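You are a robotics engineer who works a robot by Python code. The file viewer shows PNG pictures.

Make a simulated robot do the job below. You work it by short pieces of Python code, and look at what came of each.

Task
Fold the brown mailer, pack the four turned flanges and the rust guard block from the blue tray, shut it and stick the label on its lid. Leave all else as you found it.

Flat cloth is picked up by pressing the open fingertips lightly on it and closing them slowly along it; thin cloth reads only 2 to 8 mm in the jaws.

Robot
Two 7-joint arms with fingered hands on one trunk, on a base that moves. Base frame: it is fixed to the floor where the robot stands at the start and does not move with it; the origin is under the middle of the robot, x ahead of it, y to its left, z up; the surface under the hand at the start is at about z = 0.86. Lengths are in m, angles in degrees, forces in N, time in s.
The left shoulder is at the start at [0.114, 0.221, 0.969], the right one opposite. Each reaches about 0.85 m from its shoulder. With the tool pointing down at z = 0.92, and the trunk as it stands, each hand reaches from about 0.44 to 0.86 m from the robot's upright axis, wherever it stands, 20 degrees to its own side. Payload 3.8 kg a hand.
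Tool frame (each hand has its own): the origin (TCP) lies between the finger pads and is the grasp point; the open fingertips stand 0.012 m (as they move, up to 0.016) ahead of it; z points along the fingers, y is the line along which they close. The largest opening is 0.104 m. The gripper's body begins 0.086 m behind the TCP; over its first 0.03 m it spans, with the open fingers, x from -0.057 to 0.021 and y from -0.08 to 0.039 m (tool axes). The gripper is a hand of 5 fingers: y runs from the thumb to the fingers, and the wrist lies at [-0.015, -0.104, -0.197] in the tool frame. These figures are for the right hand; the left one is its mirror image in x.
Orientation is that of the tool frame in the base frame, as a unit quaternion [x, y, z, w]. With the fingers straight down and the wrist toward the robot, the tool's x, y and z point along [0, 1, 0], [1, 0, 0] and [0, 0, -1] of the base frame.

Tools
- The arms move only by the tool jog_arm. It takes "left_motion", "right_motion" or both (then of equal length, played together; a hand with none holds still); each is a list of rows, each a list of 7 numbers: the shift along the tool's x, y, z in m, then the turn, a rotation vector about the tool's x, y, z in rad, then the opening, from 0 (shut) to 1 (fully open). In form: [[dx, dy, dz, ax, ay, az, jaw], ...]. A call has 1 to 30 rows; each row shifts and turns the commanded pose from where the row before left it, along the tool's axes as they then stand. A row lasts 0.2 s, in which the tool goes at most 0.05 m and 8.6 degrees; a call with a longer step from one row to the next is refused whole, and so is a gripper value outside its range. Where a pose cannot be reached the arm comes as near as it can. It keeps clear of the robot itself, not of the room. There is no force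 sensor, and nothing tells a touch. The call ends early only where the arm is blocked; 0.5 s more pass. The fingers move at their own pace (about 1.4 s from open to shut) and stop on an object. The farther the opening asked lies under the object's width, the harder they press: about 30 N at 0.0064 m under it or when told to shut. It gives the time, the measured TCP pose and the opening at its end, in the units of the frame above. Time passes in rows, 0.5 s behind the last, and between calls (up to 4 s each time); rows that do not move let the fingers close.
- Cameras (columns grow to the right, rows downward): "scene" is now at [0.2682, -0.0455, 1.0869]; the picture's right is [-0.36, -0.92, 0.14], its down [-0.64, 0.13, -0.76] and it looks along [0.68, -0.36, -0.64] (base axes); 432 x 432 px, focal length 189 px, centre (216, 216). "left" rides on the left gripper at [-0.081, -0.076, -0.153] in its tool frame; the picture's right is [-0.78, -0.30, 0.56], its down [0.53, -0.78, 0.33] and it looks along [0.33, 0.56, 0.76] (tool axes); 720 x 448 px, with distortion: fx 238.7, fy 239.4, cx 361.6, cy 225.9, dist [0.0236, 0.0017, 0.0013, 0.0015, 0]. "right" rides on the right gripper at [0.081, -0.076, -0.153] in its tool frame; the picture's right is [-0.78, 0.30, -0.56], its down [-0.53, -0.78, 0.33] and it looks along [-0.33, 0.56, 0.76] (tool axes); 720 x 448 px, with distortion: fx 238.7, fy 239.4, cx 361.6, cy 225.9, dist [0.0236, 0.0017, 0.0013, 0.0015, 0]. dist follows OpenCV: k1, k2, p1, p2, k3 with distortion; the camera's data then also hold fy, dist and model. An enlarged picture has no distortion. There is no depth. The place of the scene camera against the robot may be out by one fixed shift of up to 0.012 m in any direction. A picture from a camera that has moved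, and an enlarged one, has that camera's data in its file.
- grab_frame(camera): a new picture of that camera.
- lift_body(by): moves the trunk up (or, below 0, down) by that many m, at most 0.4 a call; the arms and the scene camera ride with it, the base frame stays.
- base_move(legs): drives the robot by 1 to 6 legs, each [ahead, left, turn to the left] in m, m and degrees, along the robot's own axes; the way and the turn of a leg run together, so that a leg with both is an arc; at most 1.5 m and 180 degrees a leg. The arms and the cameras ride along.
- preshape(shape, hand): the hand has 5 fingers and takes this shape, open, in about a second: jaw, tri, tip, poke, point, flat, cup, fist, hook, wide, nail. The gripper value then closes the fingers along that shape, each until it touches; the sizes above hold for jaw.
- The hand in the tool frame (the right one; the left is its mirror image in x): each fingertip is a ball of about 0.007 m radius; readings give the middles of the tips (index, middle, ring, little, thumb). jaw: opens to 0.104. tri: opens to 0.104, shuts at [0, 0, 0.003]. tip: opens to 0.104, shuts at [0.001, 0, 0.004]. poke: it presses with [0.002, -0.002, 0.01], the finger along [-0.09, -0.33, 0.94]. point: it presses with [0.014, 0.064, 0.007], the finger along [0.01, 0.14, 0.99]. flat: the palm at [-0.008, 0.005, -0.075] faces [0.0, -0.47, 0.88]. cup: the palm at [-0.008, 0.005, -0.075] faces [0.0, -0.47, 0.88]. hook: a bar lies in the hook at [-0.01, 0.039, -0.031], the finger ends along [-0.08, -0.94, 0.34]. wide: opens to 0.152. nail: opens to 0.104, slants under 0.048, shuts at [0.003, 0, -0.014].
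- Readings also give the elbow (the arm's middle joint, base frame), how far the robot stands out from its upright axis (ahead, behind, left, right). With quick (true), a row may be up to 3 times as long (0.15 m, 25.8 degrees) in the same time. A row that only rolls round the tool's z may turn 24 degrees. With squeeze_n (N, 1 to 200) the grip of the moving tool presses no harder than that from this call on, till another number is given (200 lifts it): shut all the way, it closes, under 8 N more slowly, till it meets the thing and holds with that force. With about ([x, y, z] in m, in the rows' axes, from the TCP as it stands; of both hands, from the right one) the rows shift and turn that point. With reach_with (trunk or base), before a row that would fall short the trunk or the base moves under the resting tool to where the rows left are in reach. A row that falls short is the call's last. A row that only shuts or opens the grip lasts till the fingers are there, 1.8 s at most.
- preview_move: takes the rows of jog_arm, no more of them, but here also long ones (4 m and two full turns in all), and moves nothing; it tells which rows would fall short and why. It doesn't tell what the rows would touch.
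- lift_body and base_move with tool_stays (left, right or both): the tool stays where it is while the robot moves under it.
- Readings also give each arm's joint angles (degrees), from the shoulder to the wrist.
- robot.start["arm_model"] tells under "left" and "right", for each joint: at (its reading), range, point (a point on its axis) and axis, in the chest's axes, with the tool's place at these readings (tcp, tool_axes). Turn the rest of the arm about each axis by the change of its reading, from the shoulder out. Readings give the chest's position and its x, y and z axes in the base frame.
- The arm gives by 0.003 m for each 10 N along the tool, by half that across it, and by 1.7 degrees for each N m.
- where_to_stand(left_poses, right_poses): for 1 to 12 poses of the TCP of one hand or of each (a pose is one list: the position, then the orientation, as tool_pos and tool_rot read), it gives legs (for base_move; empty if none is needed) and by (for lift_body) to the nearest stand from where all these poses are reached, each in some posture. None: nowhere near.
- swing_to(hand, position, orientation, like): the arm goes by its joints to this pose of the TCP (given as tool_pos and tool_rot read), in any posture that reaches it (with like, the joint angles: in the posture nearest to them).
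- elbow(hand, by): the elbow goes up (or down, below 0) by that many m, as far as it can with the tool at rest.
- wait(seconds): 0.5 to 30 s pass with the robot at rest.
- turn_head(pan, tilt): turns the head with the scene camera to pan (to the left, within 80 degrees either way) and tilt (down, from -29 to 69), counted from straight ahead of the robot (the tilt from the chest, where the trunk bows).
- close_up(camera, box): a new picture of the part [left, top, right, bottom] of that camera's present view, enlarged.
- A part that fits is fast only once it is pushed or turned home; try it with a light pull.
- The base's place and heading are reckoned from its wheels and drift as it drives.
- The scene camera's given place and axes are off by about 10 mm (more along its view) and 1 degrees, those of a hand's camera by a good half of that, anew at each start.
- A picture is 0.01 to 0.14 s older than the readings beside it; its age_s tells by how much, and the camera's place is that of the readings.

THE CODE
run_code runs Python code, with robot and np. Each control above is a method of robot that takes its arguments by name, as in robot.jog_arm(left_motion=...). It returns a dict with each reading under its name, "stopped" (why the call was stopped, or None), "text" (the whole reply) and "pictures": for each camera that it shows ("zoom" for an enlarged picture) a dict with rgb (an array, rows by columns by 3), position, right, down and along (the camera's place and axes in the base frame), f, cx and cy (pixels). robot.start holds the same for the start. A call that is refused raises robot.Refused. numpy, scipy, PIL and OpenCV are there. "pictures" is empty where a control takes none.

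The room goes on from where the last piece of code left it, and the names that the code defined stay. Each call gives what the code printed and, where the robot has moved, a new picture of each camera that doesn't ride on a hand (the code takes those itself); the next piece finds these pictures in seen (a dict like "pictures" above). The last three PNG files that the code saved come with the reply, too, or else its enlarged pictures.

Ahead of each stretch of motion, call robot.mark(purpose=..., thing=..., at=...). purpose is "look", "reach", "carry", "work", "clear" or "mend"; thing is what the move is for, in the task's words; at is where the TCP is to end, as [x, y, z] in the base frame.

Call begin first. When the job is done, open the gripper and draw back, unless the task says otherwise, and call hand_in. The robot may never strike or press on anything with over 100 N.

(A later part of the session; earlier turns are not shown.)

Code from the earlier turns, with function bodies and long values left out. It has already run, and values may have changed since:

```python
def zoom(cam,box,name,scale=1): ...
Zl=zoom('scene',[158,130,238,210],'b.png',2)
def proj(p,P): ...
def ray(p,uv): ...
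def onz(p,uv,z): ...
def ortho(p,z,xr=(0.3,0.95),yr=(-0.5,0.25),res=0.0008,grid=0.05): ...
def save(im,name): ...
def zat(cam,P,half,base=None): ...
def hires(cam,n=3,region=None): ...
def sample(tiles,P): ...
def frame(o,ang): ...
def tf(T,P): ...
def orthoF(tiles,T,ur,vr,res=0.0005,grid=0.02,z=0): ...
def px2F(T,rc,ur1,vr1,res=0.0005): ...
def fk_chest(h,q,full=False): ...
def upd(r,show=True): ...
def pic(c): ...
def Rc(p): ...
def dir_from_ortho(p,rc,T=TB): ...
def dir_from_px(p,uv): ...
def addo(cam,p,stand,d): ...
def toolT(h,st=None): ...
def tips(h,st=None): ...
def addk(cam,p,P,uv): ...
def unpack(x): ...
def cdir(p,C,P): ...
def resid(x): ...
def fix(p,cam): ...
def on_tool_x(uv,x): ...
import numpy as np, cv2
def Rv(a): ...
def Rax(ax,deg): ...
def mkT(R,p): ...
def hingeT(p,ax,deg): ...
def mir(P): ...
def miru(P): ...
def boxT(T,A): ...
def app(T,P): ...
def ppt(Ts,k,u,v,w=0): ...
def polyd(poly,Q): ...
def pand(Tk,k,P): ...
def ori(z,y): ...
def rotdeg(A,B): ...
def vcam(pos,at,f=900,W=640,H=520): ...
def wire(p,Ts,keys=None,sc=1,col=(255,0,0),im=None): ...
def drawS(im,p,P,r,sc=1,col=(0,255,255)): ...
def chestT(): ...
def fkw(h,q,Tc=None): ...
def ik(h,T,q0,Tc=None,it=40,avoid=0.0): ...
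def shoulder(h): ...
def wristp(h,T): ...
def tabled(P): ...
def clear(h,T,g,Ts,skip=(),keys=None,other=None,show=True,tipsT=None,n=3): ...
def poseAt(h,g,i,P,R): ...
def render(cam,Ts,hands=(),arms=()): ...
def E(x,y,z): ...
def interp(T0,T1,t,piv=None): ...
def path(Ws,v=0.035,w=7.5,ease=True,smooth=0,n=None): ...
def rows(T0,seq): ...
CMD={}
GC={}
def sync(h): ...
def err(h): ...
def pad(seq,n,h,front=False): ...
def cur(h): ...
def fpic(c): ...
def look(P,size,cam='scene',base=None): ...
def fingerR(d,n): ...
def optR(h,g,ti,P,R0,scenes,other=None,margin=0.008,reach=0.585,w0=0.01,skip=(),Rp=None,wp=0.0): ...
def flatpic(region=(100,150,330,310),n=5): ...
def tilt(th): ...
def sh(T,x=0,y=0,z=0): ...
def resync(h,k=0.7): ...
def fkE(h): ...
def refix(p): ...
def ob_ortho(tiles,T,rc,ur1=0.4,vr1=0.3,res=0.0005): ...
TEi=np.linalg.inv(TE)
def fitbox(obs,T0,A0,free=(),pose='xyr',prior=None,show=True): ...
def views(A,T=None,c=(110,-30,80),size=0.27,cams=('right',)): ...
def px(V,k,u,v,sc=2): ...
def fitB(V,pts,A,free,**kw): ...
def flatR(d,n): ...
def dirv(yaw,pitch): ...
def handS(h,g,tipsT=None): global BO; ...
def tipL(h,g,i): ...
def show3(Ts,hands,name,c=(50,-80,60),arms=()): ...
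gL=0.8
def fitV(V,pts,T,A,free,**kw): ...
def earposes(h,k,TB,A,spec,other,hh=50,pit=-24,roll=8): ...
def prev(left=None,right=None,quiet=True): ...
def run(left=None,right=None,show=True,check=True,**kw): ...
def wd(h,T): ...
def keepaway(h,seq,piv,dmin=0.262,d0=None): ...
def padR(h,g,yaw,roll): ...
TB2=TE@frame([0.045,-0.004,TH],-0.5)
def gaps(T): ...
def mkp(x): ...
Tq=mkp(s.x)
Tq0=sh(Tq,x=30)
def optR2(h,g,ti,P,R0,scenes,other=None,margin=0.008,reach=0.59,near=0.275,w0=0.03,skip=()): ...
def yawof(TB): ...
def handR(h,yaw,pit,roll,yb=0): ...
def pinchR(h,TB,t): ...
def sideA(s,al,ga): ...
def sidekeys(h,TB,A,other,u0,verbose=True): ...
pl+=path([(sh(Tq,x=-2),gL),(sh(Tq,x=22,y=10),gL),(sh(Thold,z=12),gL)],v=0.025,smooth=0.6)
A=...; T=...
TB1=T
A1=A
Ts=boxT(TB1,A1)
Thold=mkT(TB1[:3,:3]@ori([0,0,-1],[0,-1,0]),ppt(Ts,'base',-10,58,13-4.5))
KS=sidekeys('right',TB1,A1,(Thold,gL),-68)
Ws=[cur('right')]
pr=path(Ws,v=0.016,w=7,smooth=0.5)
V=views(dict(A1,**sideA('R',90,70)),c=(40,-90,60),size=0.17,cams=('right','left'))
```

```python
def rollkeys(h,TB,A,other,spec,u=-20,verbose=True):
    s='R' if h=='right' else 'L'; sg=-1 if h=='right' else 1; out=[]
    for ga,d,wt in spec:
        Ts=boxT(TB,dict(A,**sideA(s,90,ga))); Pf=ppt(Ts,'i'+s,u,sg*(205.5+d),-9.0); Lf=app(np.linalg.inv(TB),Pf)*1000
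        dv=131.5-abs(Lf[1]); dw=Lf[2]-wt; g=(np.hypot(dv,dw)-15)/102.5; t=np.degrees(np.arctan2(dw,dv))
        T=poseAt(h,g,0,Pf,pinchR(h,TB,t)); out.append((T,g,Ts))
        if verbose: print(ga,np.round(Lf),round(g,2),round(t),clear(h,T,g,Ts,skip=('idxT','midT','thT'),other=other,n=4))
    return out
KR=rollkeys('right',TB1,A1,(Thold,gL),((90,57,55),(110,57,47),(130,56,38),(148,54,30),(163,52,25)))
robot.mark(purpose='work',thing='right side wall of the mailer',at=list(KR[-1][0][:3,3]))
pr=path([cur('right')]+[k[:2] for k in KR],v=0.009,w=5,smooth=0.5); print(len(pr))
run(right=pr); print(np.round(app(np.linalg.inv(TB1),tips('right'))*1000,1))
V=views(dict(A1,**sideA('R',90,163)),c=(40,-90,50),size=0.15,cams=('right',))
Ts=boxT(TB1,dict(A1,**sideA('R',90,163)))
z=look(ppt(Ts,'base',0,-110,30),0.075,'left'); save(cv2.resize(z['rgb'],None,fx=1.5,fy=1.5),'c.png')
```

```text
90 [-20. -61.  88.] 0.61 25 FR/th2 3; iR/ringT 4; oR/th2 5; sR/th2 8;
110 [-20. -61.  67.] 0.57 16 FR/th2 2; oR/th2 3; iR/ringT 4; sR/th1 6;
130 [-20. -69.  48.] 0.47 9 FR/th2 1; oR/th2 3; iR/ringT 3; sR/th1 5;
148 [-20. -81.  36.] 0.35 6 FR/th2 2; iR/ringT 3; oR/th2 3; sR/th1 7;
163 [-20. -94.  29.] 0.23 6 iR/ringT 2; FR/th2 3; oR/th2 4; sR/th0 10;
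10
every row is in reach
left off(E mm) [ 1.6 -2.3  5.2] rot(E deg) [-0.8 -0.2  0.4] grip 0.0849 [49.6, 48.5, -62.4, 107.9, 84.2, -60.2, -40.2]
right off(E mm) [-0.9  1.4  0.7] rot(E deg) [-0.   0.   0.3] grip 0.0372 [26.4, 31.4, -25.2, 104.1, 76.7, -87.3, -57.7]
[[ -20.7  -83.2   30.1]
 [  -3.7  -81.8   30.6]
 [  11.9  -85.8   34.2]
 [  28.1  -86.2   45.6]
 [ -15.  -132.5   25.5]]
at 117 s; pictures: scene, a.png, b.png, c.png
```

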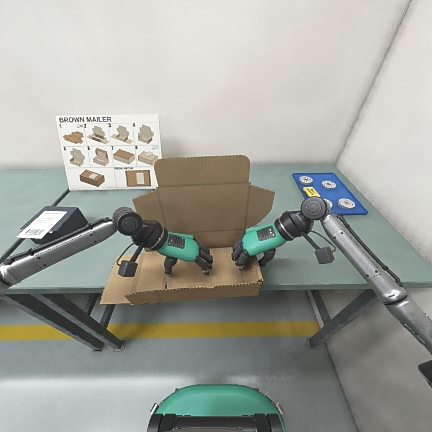

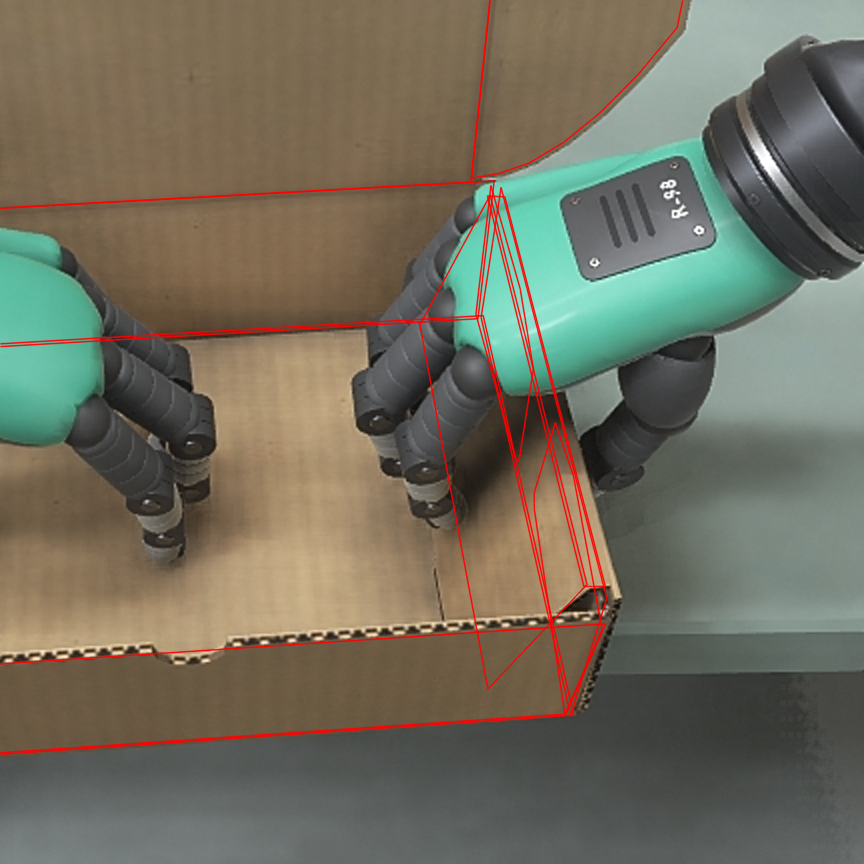

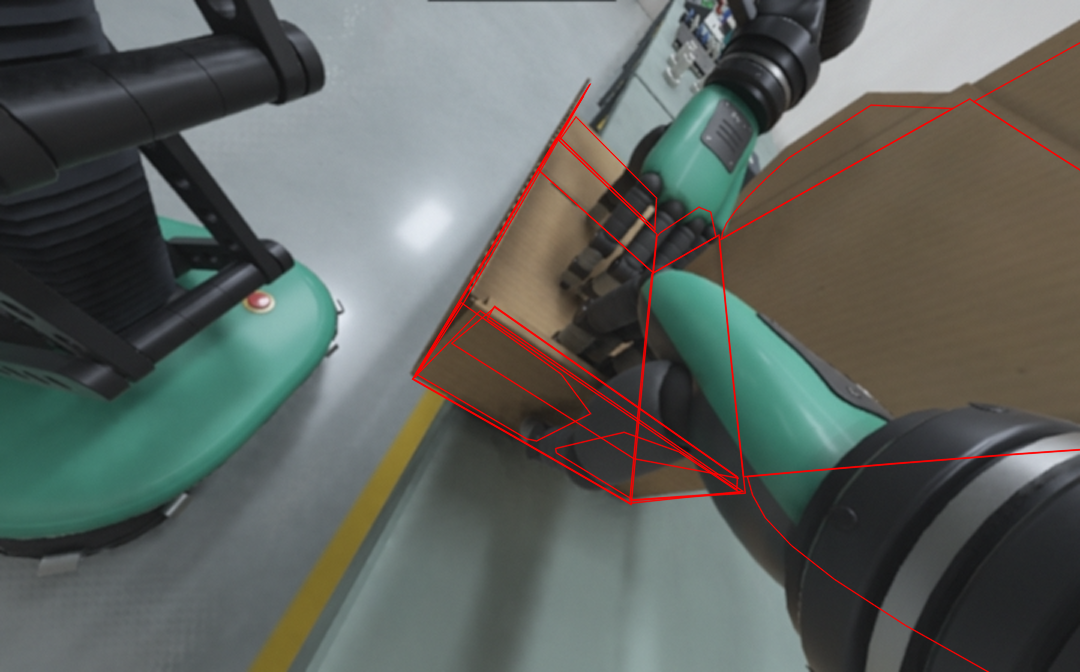

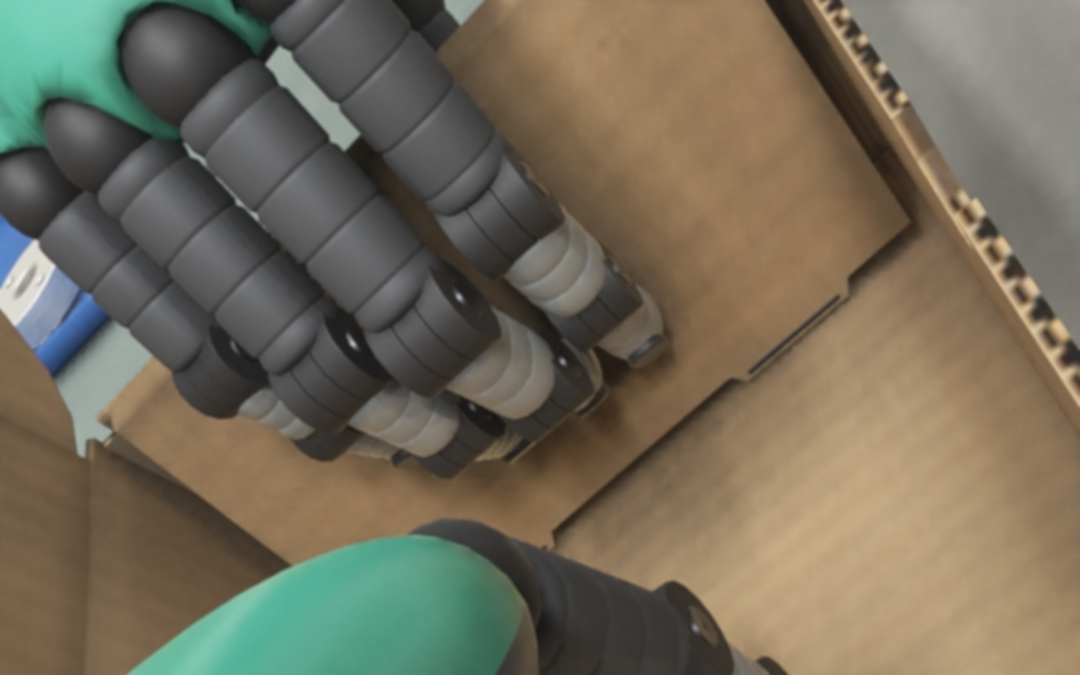

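```python
print(np.round(app(np.linalg.inv(TB1),CMD['right'][:3,3])*1000,1),GC)
Tpz=mkT(pinchR('right',TB1,6),ppt(Ts,'base',-14,-120.5,30))
robot.mark(purpose='work',thing='right side wall of the mailer',at=list(Tpz[:3,3]))
pr=path([cur('right'),(Tpz,0.05)],n=5)+[(Tpz,0.0)]*3
run(right=pr); print(np.round(app(np.linalg.inv(TB1),tips('right'))*1000,1))
V=views(dict(A1,**sideA('R',90,180)),c=(40,-90,50),size=0.15,cams=())
z=look(ppt(Ts,'base',0,-115,20),0.075,'left'); save(cv2.resize(z['rgb'],None,fx=1.5,fy=1.5),'c.png')
```

```text
[ -14.  -112.5   30.7] {'left': np.float64(0.8), 'right': np.float64(0.2260129192431539)}
every row is in reach
left off(E mm) [ 1.6 -2.7  5.3] rot(E deg) [-0.9 -0.3  0.4] grip 0.0847 [49.6, 48.4, -62.4, 107.9, 84.3, -60.2, -40.2]
right off(E mm) [-0.7  2.1  1.2] rot(E deg) [-0.1 -0.1  0.4] grip 0.0175 [26.1, 32.1, -24.5, 103.8, 77.4, -87.4, -58.8]
[[ -22.  -102.6   29.9]
 [  -3.4 -101.    30. ]
 [  12.6 -101.3   33.1]
 [  28.9 -104.    45.9]
 [ -15.6 -131.2   27.4]]
at 121 s; pictures: scene, a.png, c.png
```

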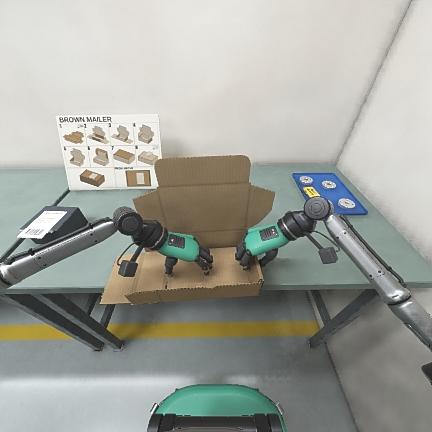

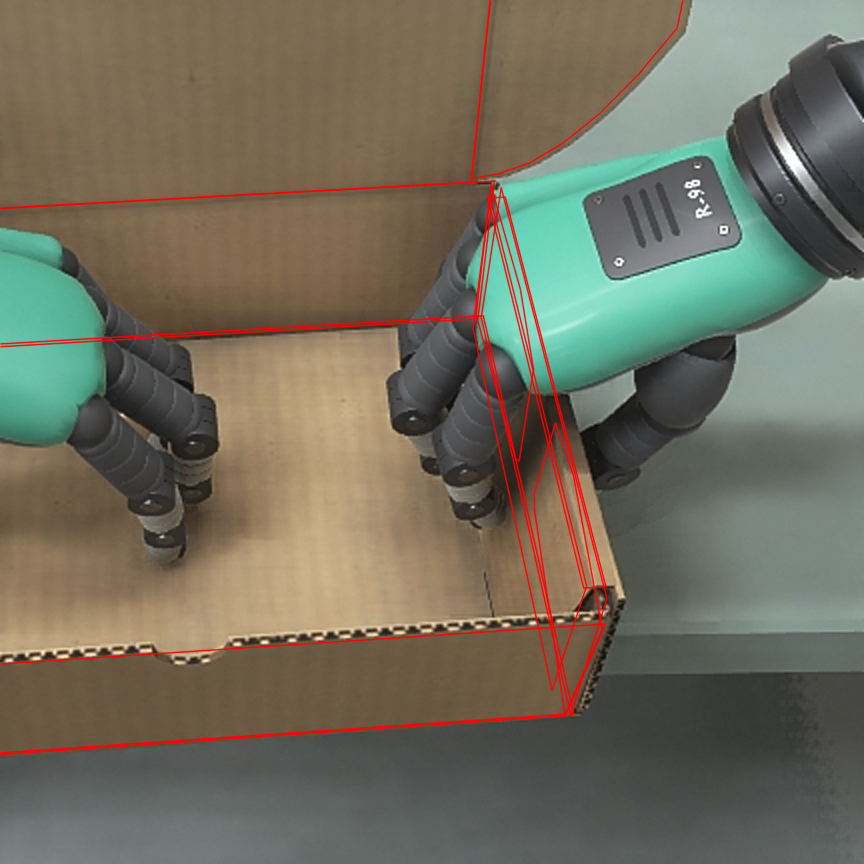

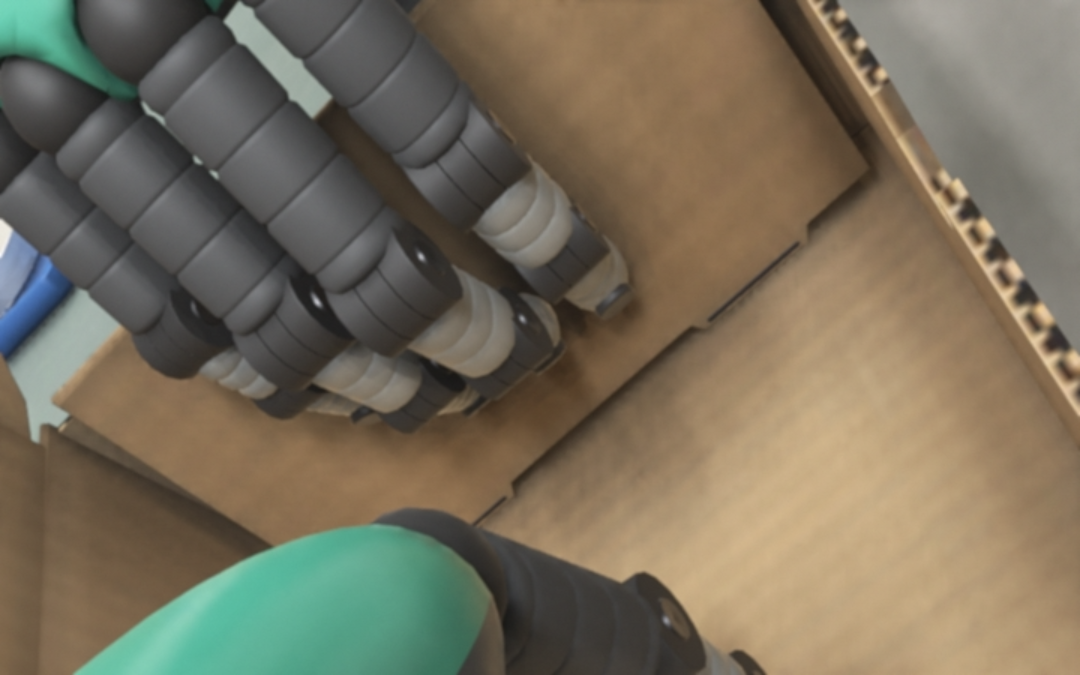

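```python
z=look(ppt(Ts,'base',-42,-105,3),0.022,'left'); save(cv2.resize(z['rgb'],None,fx=1.5,fy=1.5),'a.png'); Za=z
z=look(ppt(Ts,'base',-78,-118,60),0.03,'scene'); save(cv2.resize(z['rgb'],None,fx=2,fy=2),'b.png'); Zb=z
z=look(ppt(Ts,'base',-70,-120,50),0.05,'right'); save(cv2.resize(z['rgb'],None,fx=1.5,fy=1.5),'c.png')
print(robot.grab_frame(camera='left')['text'][:100])
```

```text
taken
at 122 s; pictures: a.png, b.png, c.png
```

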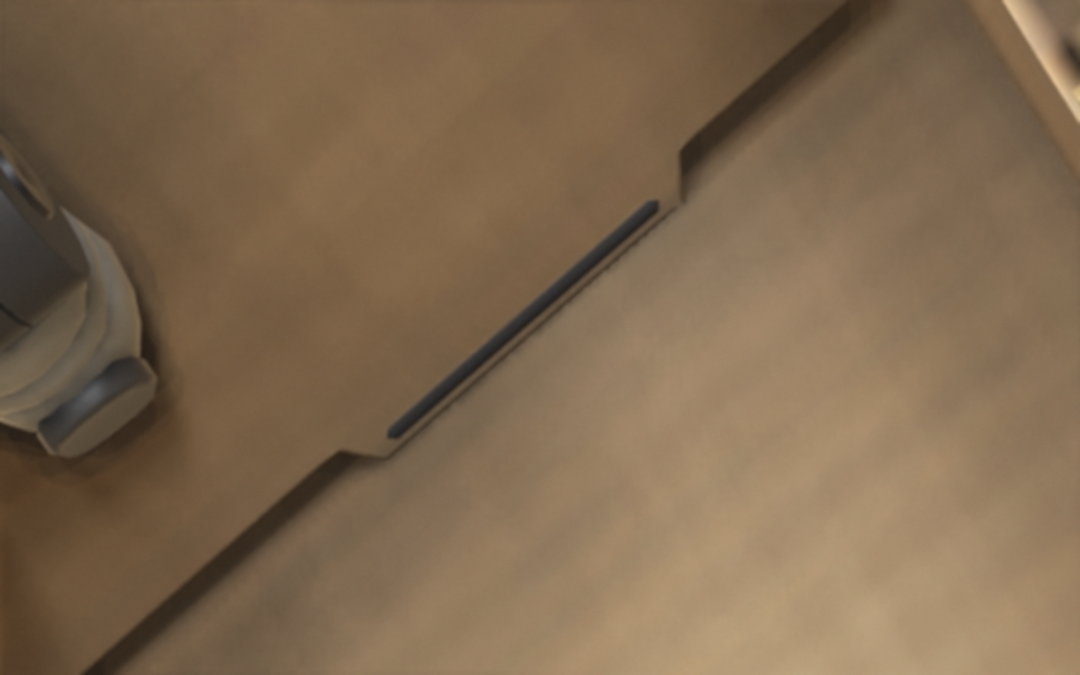

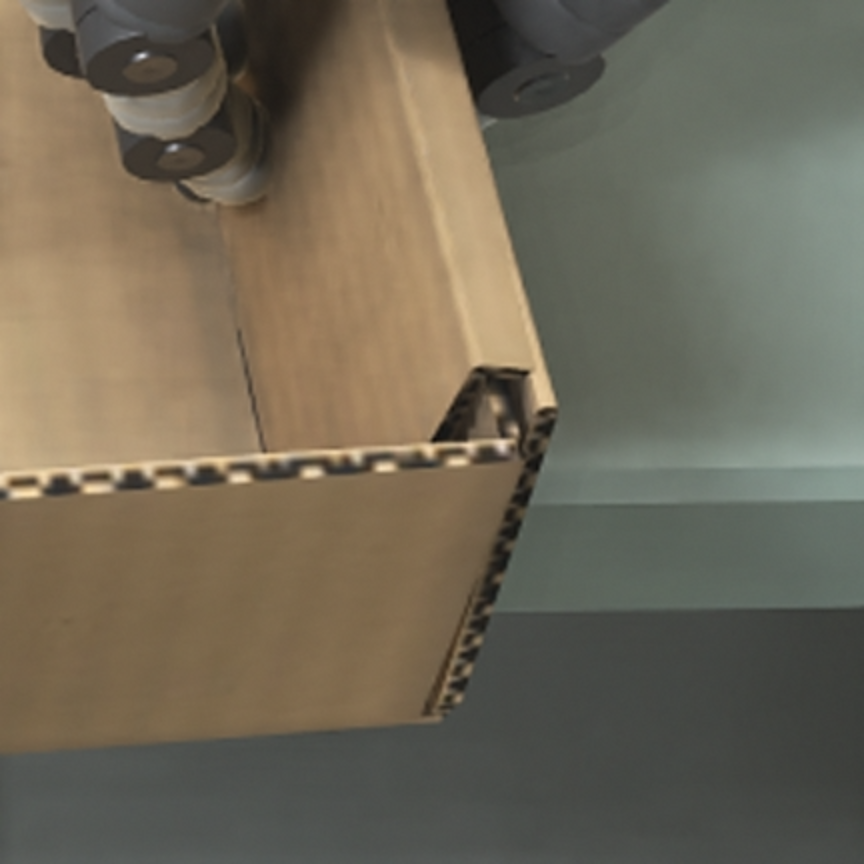

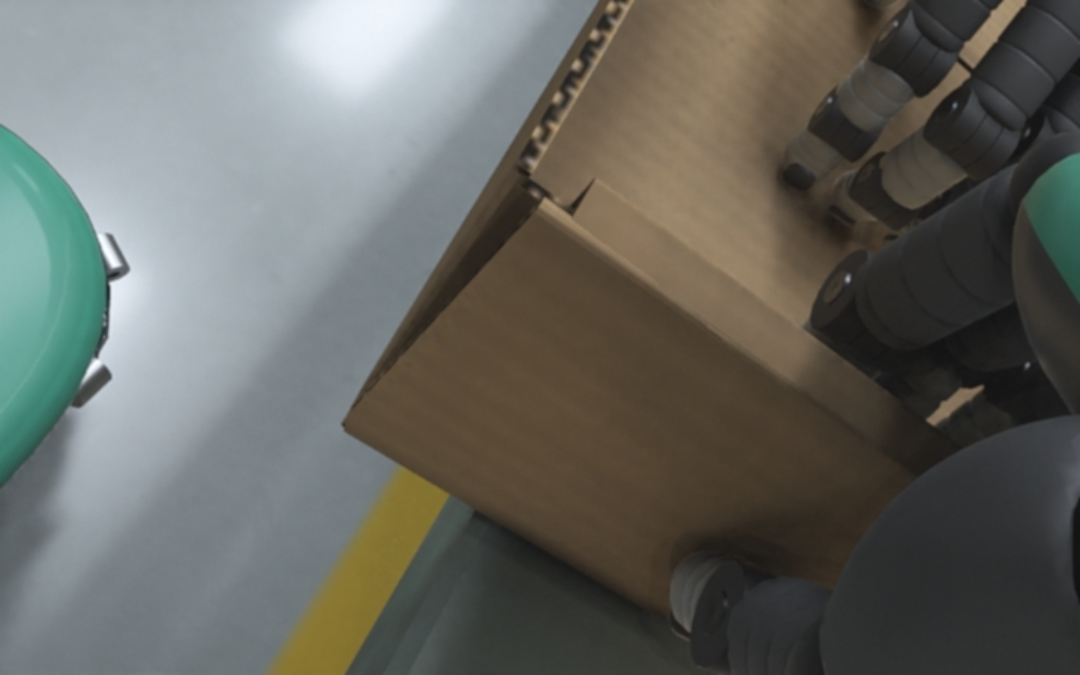

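```python
P=onz(Za,np.array([535,332])/1.5,TB1[2,3]); print('tab',np.round(app(np.linalg.inv(TB1),P)*1000,1))
run(right=[(Tpz,0.0)]*3,check=False); print(np.round(app(np.linalg.inv(TB1),tips('right'))*1000,1))
z=look(ppt(Ts,'base',-30,-110,10),0.05,'left'); save(cv2.resize(z['rgb'],None,fx=1.5,fy=1.5),'a.png'); Za=z
```

```text
tab [ -40.9 -112.3    0. ]
left off(E mm) [ 1.8 -2.7  5.3] rot(E deg) [-0.9 -0.3  0.4] grip 0.0821 [49.5, 48.5, -62.4, 107.9, 84.4, -60.1, -40.4]
right off(E mm) [-0.1  0.8 -0.7] rot(E deg) [-0.1  0.   0.6] grip 0.0096 [26.0, 32.3, -24.3, 103.6, 77.7, -87.6, -59.3]
[[ -19.8 -109.7   26.7]
 [  -4.5 -108.4   28.9]
 [  13.1 -107.4   31. ]
 [  28.1 -109.8   41.9]
 [ -15.4 -127.4   27.1]]
at 123 s; pictures: scene, a.png
```

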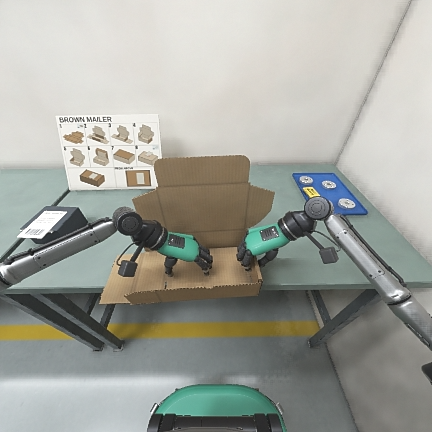

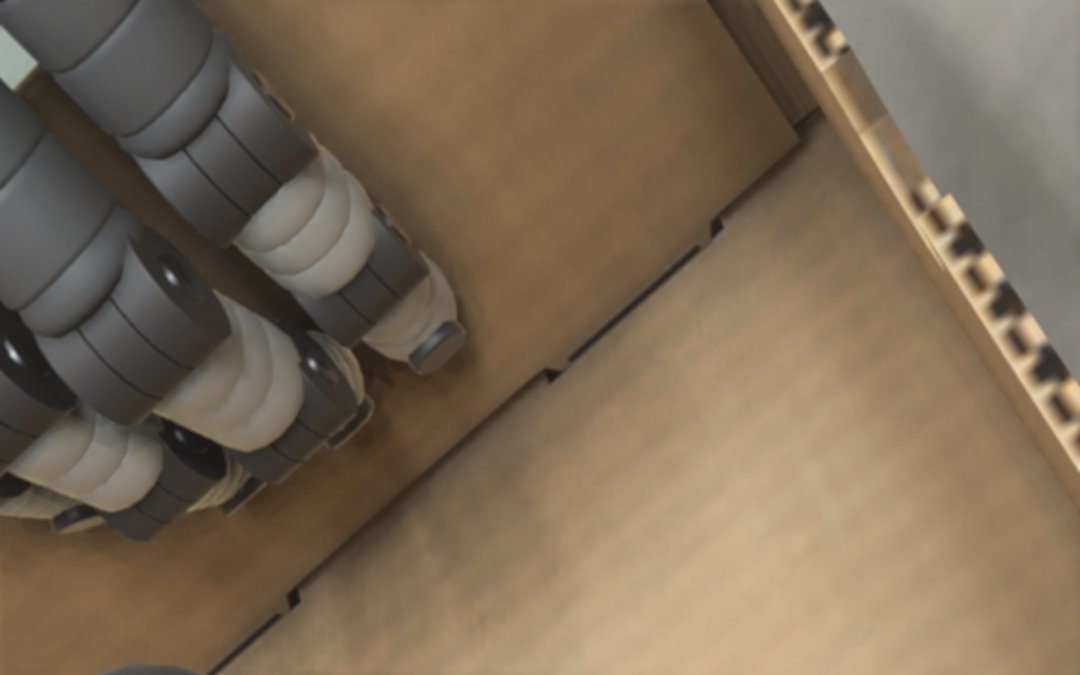

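```python
z=look(ppt(Ts,'base',-42,-114,2),0.018,'left'); save(cv2.resize(z['rgb'],None,fx=1.5,fy=1.5),'a.png'); Za=z
z=look(ppt(Ts,'base',-78,-118,60),0.03,'scene'); save(cv2.resize(z['rgb'],None,fx=2,fy=2),'b.png'); Zb=z
```

```text
at 123 s; pictures: a.png, b.png
```

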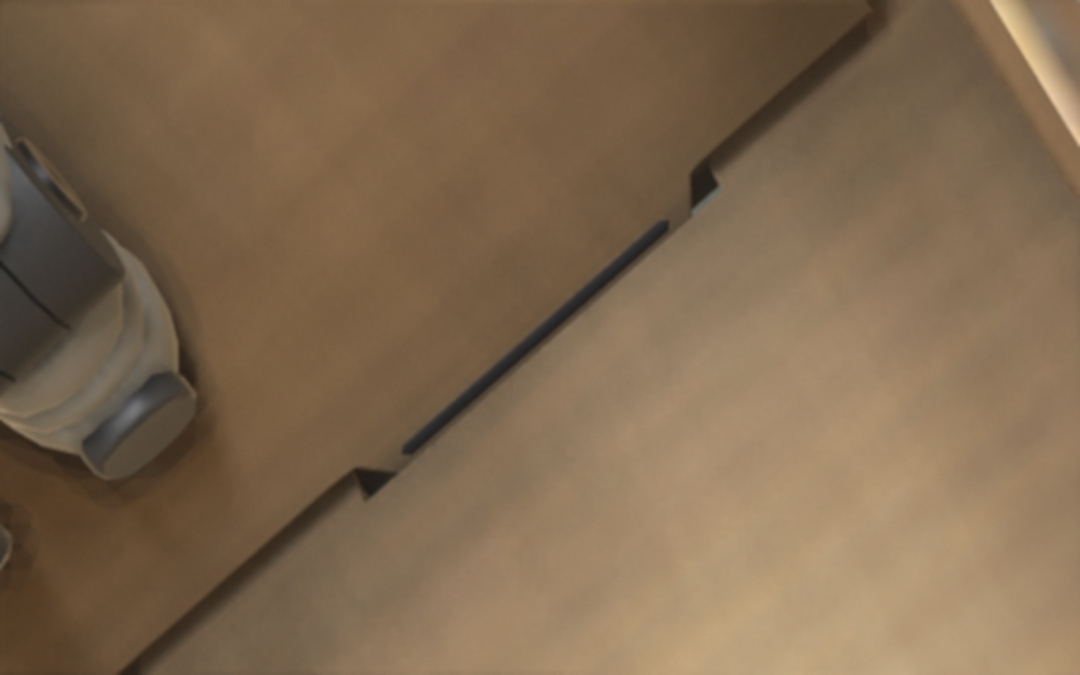

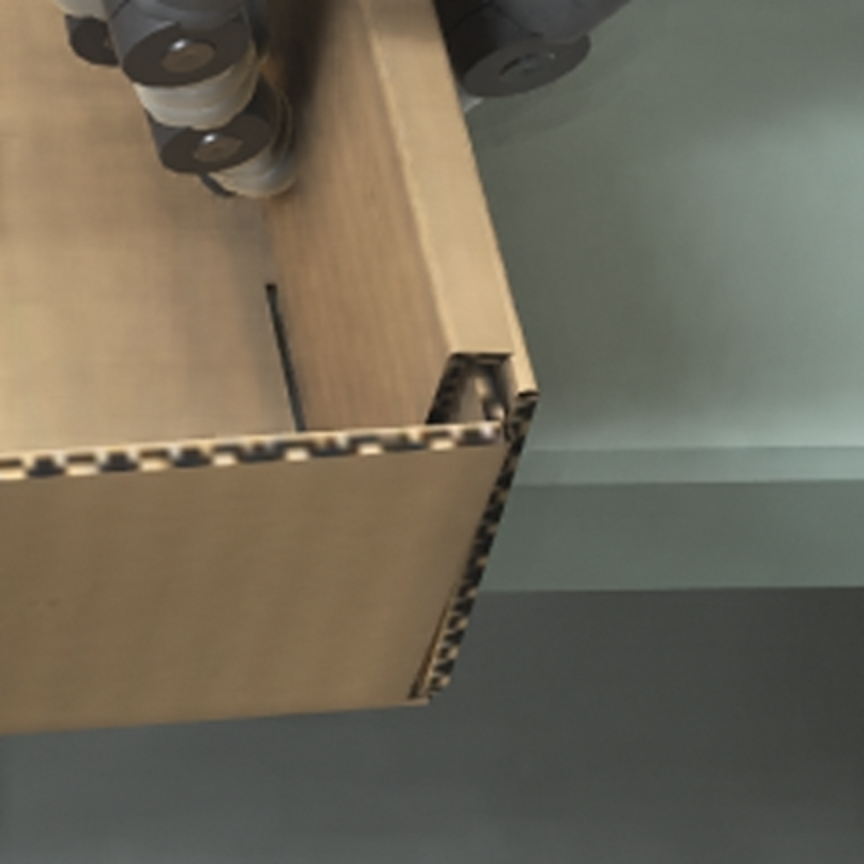

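```python
run(right=[(sh(Tpz,z=-2.5),0.0)]*2,check=False,show=False)
robot.mark(purpose='clear',thing='right side wall of the mailer',at=list(Tpz[:3,3]))
run(right=[(sh(Tpz,z=-2),0.12),(sh(Tpz,z=-1),0.2),(Tpz,0.3),(Tpz,0.3)],check=False); print(np.round(app(np.linalg.inv(TB1),tips('right'))*1000,1))
z=look(ppt(Ts,'base',-30,-110,10),0.05,'left'); save(cv2.resize(z['rgb'],None,fx=1.5,fy=1.5),'a.png'); Za=z
V=views(dict(A1,**sideA('R',90,180)),c=(40,-90,50),size=0.15,cams=()); save(cv2.resize(V['scene']['rgb'],None,fx=2,fy=2),'b.png');save(cv2.resize(z['rgb'],None,fx=1.5,fy=1.5),'a.png')
```

```text
left off(E mm) [ 1.6 -2.2  5. ] rot(E deg) [-0.7 -0.2  0.3] grip 0.0814 [49.6, 48.5, -62.5, 107.9, 84.2, -60.2, -40.2]
right off(E mm) [-0.1 -0.1 -1.3] rot(E deg) [ 0.  -0.1  0.3] grip 0.0304 [25.9, 32.2, -24.4, 103.7, 77.4, -87.2, -58.8]
[[ -19.9  -98.9   27.9]
 [  -3.9  -98.6   27.3]
 [  14.1  -98.8   31.1]
 [  29.   -96.8   42.8]
 [ -13.7 -144.9   23.4]]
at 125 s; pictures: scene, b.png, a.png
```

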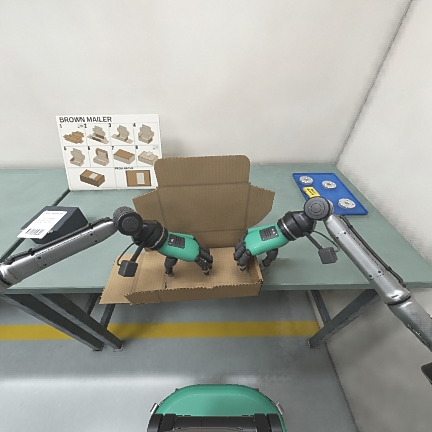

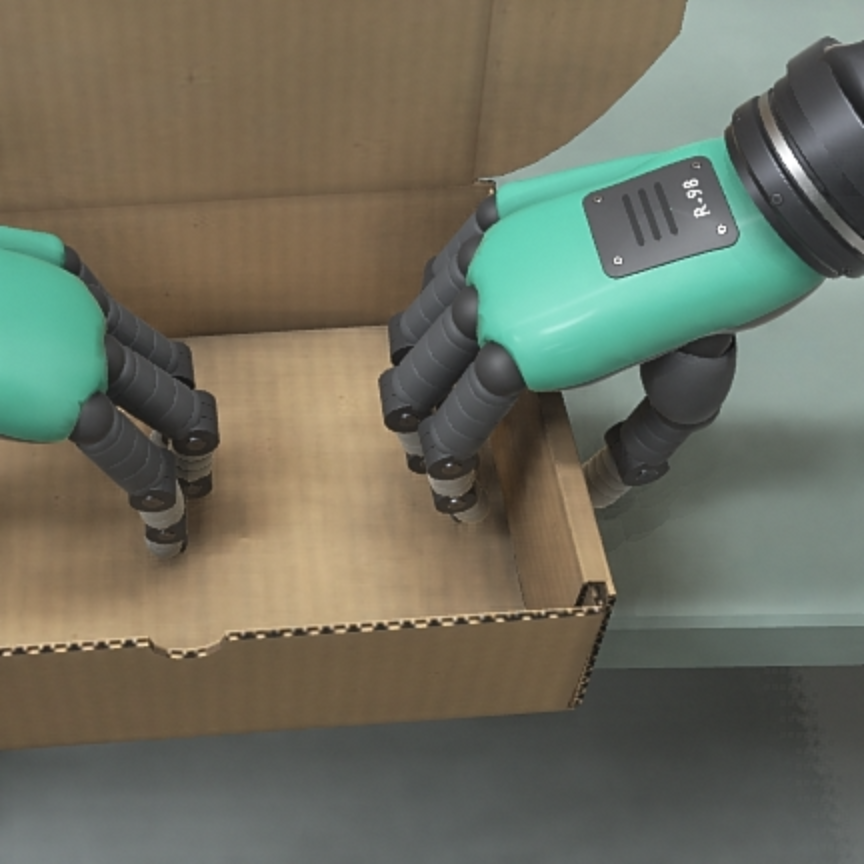

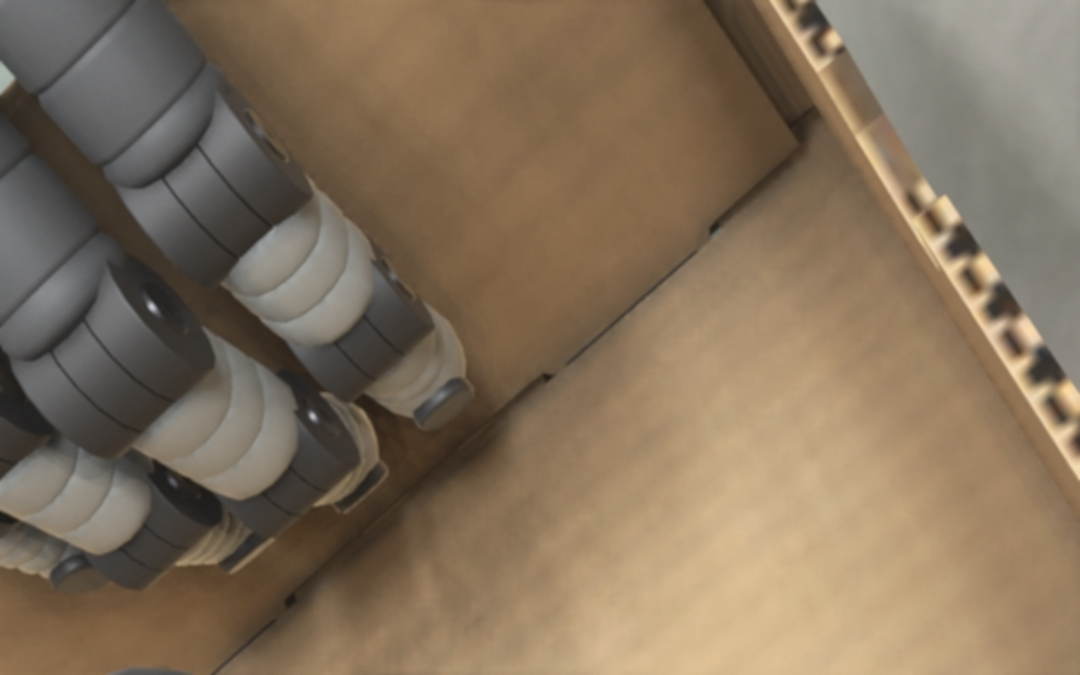

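```python
A1.update(sideA('R',90,180))
S5=fpic('scene'); zd=fix(robot.close_up(camera='scene',box=[10,185,100,275])['pictures']['zoom'],'scene'); save(cv2.resize(zd['rgb'],None,fx=2,fy=2),'a.png')
Zlf=fix(Zl,'scene')
def tri(obs):
    Aa=np.zeros((3,3)); bb=np.zeros(3)
    for p,uv in obs:
        d=ray(p,np.array(uv,float)); M=np.eye(3)-np.outer(d,d); Aa+=M; bb+=M@p['position']
    P=np.linalg.solve(Aa,bb); return P,[round(float(np.linalg.norm(np.cross(P-p['position'],ray(p,np.array(uv,float))))*1000),1) for p,uv in obs]
zt=fix(robot.close_up(camera='scene',box=[285,155,375,245])['pictures']['zoom'],'scene'); save(cv2.resize(zt['rgb'],None,fx=2,fy=2),'b.png')
```

```text
at 125 s; pictures: a.png, b.png
```

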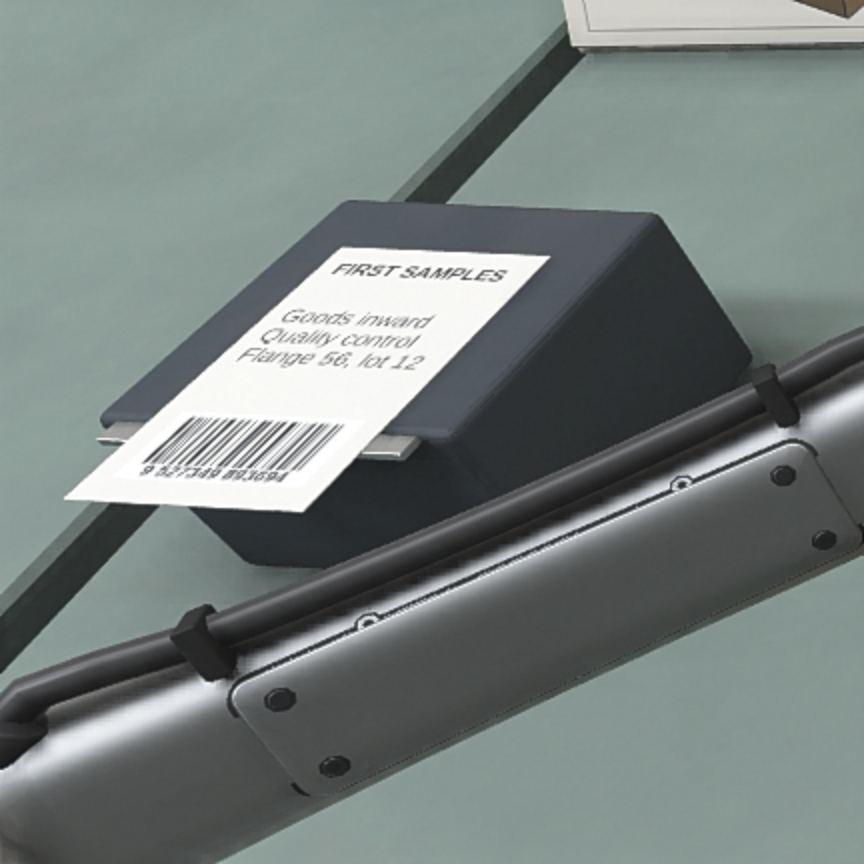

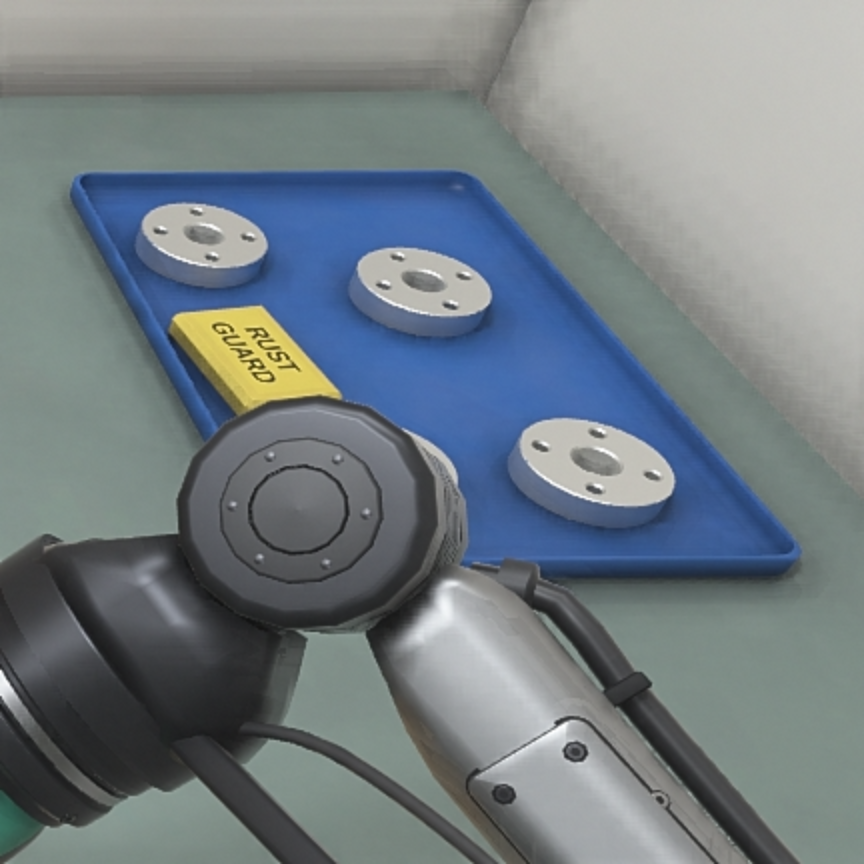

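```python
LBL={}
for n,a,b_ in (('nearL',(74,350),(64,499)),('nearR',(250,395),(303,513)),('farR',(585,228),(551,256)),('farL',(400,205),(340,247)),('standNR',(410,360),(447,438)),('standFR',(709,209),(657,214)),('standFL',(421,177),(345,202))):
    P,e=tri([(Zlf,np.array(a)/2),(zd,np.array(b_)/2)]); LBL[n]=P; print(n,np.round(app(TEi,P)*1000,1),e)
resync('right',0.5)
gR=0.7; Ts=boxT(TB1,A1)
TholdR=mkT(TB1[:3,:3]@ori([0,0,-1],[0,1,0]),ppt(Ts,'base',-6,-46,13-4.5))
print(clear('right',sh(TholdR,z=4),gR,Ts,skip=('idxT','thT','midT','ringT','mid2','ring2','idx2','th2'),n=5))
WbL=earposes('left','BL',TB1,A1,((-12,57,104),(10,57,104),(35,56,104),(60,55,98),(85,54,92),(110,54,85),(135,54,80)),(TholdR,gR))
T1=sh(CMD['left'],0,10,28); T2=sh(interp(CMD['left'],WbL[0],0.35),0,0,0); T2[:3,3]=ppt(Ts,'base',-12,200,50)
T3=interp(CMD['left'],WbL[0],0.85); T3[:3,3]=ppt(Ts,'base',15,252,55)
T4=sh(WbL[0],2,48,8)
pl=path([cur('left'),(T1,gL),(T2,0.9),(T3,1),(T4,1),(WbL[0],1)],v=0.03,smooth=0.8)
print([clear('left',T,g,Ts,n=1) for T,g in pl])
R1=sh(CMD['right'],z=68); R2=sh(TholdR,z=88)
pr=path([cur('right'),(R1,0.3),(sh(interp(R1,R2,0.4),z=5),0.45),(R2,gR),(sh(TholdR,z=12),gR),(TholdR,gR)],v=0.03,smooth=0.7,n=len(pl))
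print([clear('right',T,g,Ts,n=1,other=b_) for (T,g),b_ in zip(pr,pl)])
prev(pl+[(T,1) for T in WbL[1:]],pr)
```

```text
nearL [110.1 545.6  77.2] [0.5, 0.5]
nearR [104.5 471.3  75.9] [0.7, 0.7]
farR [219.  463.7  75.6] [1.1, 1.1]
farL [225.6 540.3  75.4] [0.6, 0.6]
standNR [135.6 448.8  74.3] [0.8, 0.8]
standFR [243.2 441.2  73.6] [1.1, 1.1]
standFL [251.4 556.6  74.1] [0.9, 0.9]
iR/th1 16; sR/th0 19; oR/th1 22; base/litT 22; table/litT 24;
-12 BL/midT 0; table/litT 7; oL/ringT 25; sL/ringT 29; 3 [ 99. 413. 149.]
10 BL/midT 3; table/litT 8; oL/ringT 13; iL/litT 14; 1 [ 74. 418. 143.]
35 BL/midT 5; iL/litT 7; sL/litT 8; table/litT 9; 0 [ 51. 411. 142.]
60 BL/midT 6; oL/litT 9; sL/litT 9; table/litT 10; 0 [  9. 388. 144.]
85 BL/midT 7; FL/thT 7; oL/litT 10; table/litT 11; 0 [-24. 358. 145.]
110 FL/thT 2; BL/midT 7; F/thT 9; oL/litT 10; 0 [-50. 322. 145.]
135 BL/midT 6; F/thT 7; oL/litT 9; base/litT 10; 0 [-57. 290. 144.]
['base/midT 11;', 'base/midT 25;', 'lid/lit0 29;', 'DL/lit0 22;', 'DL/lit0 16;', 'BL/lit1 20;', 'BL/lit1 15;', 'BL/lit2 11;', 'BL/litT 11;', 'BL/mid1 16;', 'BL/mid1 16;', 'iL/litT 17;', 'table/litT 15;', 'table/litT 15;', 'table/litT 13;', 'table/litT 10;', 'table/litT 7;']
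['iR/lit1 10;', 'sR/lit2 10;', 'iR/idxT 11;', 'oR/thT 11;', 'oR/thT 12;', 'oR/thT 12;', 'oR/thT 13;', 'sR/thT 13;', 'sR/thT 16;', 'sR/thT 17;', 'sR/thT 18;', 'iR/thT 19;', 'sR/th2 18;', 'iR/th1 17;', 'iR/th1 16;', 'base/midT 5;', 'base/midT -3;']
every row is in reach
at 125 s; pictures: scene
```

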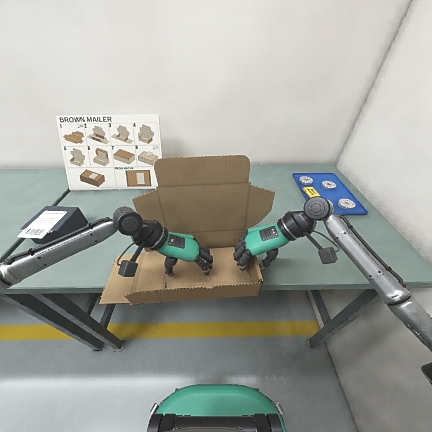

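```python
def earposes(h,k,TB,A,spec,other,hh=50,pit=-24,roll=8,g=1):
    out=[]; sg=-1 if h=='right' else 1; su=1 if k[0]=='B' else -1; yb=yawof(TB)
    for be,d,yaw in spec:
        Ts=boxT(TB,dict(A,**{k:be})); P=ppt(Ts,k,su*(80.7+hh),sg*(120.8+d),-9.5)
        R0=handR(h,yaw-35*(1-g),pit,roll,yb)
        T=optR2(h,g,0,P,R0,[Ts],other=other); out.append(T)
        print(be,clear(h,T,g,Ts,skip=('idxT',),other=other,n=5),round(rotdeg(R0,T[:3,:3])),np.round(app(TEi,wristp(h,T))*1000))
    return out
gE=0.7
WbL=earposes('left','BL',TB1,A1,((-12,57,106),(10,57,106),(35,56,106),(60,55,101),(85,54,96),(110,54,90),(135,54,85)),(TholdR,gR),g=gE)
T3=interp(CMD['left'],WbL[0],0.85); T3[:3,3]=ppt(Ts,'base',22,252,55)
T4=sh(WbL[0],2,48,8)
pl=path([cur('left'),(T1,gL),(T2,0.75),(T3,gE),(T4,gE),(WbL[0],gE)],v=0.03,smooth=0.8)
print([clear('left',T,g,Ts,n=1) for T,g in pl])
pr=path([cur('right'),(R1,0.3),(sh(interp(R1,R2,0.4),z=5),0.45),(R2,gR),(sh(TholdR,z=12),gR)],v=0.03,smooth=0.7,n=len(pl)-2)+[(sh(TholdR,z=4),gR),(TholdR,gR)]
print([clear('right',T,g,Ts,n=1,other=b_) for (T,g),b_ in zip(pr,pl)])
if prev(pl+[(T,gE) for T in WbL[1:]],pr):
    robot.mark(purpose='reach',thing='back left ear of the mailer',at=list(WbL[0][:3,3]))
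    run(pl,pr,check=False); print(np.round(app(TEi,tips('right'))*1000,1))
    V=views(A1,c=(40,40,50),size=0.23,cams=('right','left'))
```

```text
-12 BL/ringT -0; table/litT 5; oL/ringT 23; sL/ringT 27; iL/litT 28; 2 [ 76. 403. 137.]
10 BL/midT 2; table/litT 7; iL/litT 9; sL/litT 11; oL/ringT 13; 0 [ 53. 405. 138.]
35 BL/midT 4; iL/litT 7; sL/litT 7; table/litT 8; oL/litT 10; 0 [ 30. 397. 139.]
60 BL/midT 6; oL/litT 8; sL/litT 9; table/litT 10; iL/lit2 11; 0 [ -7. 374. 141.]
85 BL/midT 7; oL/litT 9; table/litT 10; sL/lit1 16; iL/lit1 18; 0 [-34. 344. 142.]
110 BL/midT 7; oL/litT 9; table/litT 11; base/ringT 17; sL/lit0 23; 0 [-55. 309. 142.]
135 BL/idx2 6; oL/litT 8; base/litT 8; table/litT 10; B/mid1 28; 0 [-61. 276. 141.]
['base/midT 11;', 'base/midT 25;', 'lid/lit0 29;', 'DL/lit0 22;', 'DL/lit0 16;', 'BL/lit1 21;', 'BL/lit1 18;', 'BL/lit2 15;', 'BL/litT 18;', 'BL/mid1 20;', 'BL/mid1 21;', 'iL/litT 21;', 'iL/litT 17;', 'table/litT 16;', 'table/litT 14;', 'table/litT 12;', 'table/litT 8;', 'table/litT 5;']
['iR/lit1 10;', 'sR/lit2 10;', 'iR/idxT 11;', 'oR/thT 11;', 'oR/thT 12;', 'oR/thT 12;', 'sR/thT 13;', 'sR/thT 13;', 'sR/thT 16;', 'sR/thT 17;', 'sR/thT 18;', 'sR/th2 19;', 'sR/th2 17;', 'sR/th1 16;', 'iR/th1 16;', 'base/midT 9;', 'base/midT 1;', 'base/midT -3;']
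every row is in reach
left off(E mm) [ 0.5 -1.1 -1.7] rot(E deg) [-0.1  0.1  0.3] grip 0.0713 [39.8, 60.7, -52.6, 78.9, 138.6, -57.0, -4.7]
right off(E mm) [0.1 1.6 4.6] rot(E deg) [ 0.3 -0.2  0. ] grip 0.073 [33.1, 24.4, -37.2, 100.5, 66.8, -84.2, -49.9]
[[ 30.5  -4.   11. ]
 [ 47.   -3.5  12.1]
 [ 63.7  -2.6  15.1]
 [ 77.7  -3.6  26.5]
 [ 41.2 -92.1  11.7]]
at 129 s; pictures: scene, a.png, b.png, c.png
```

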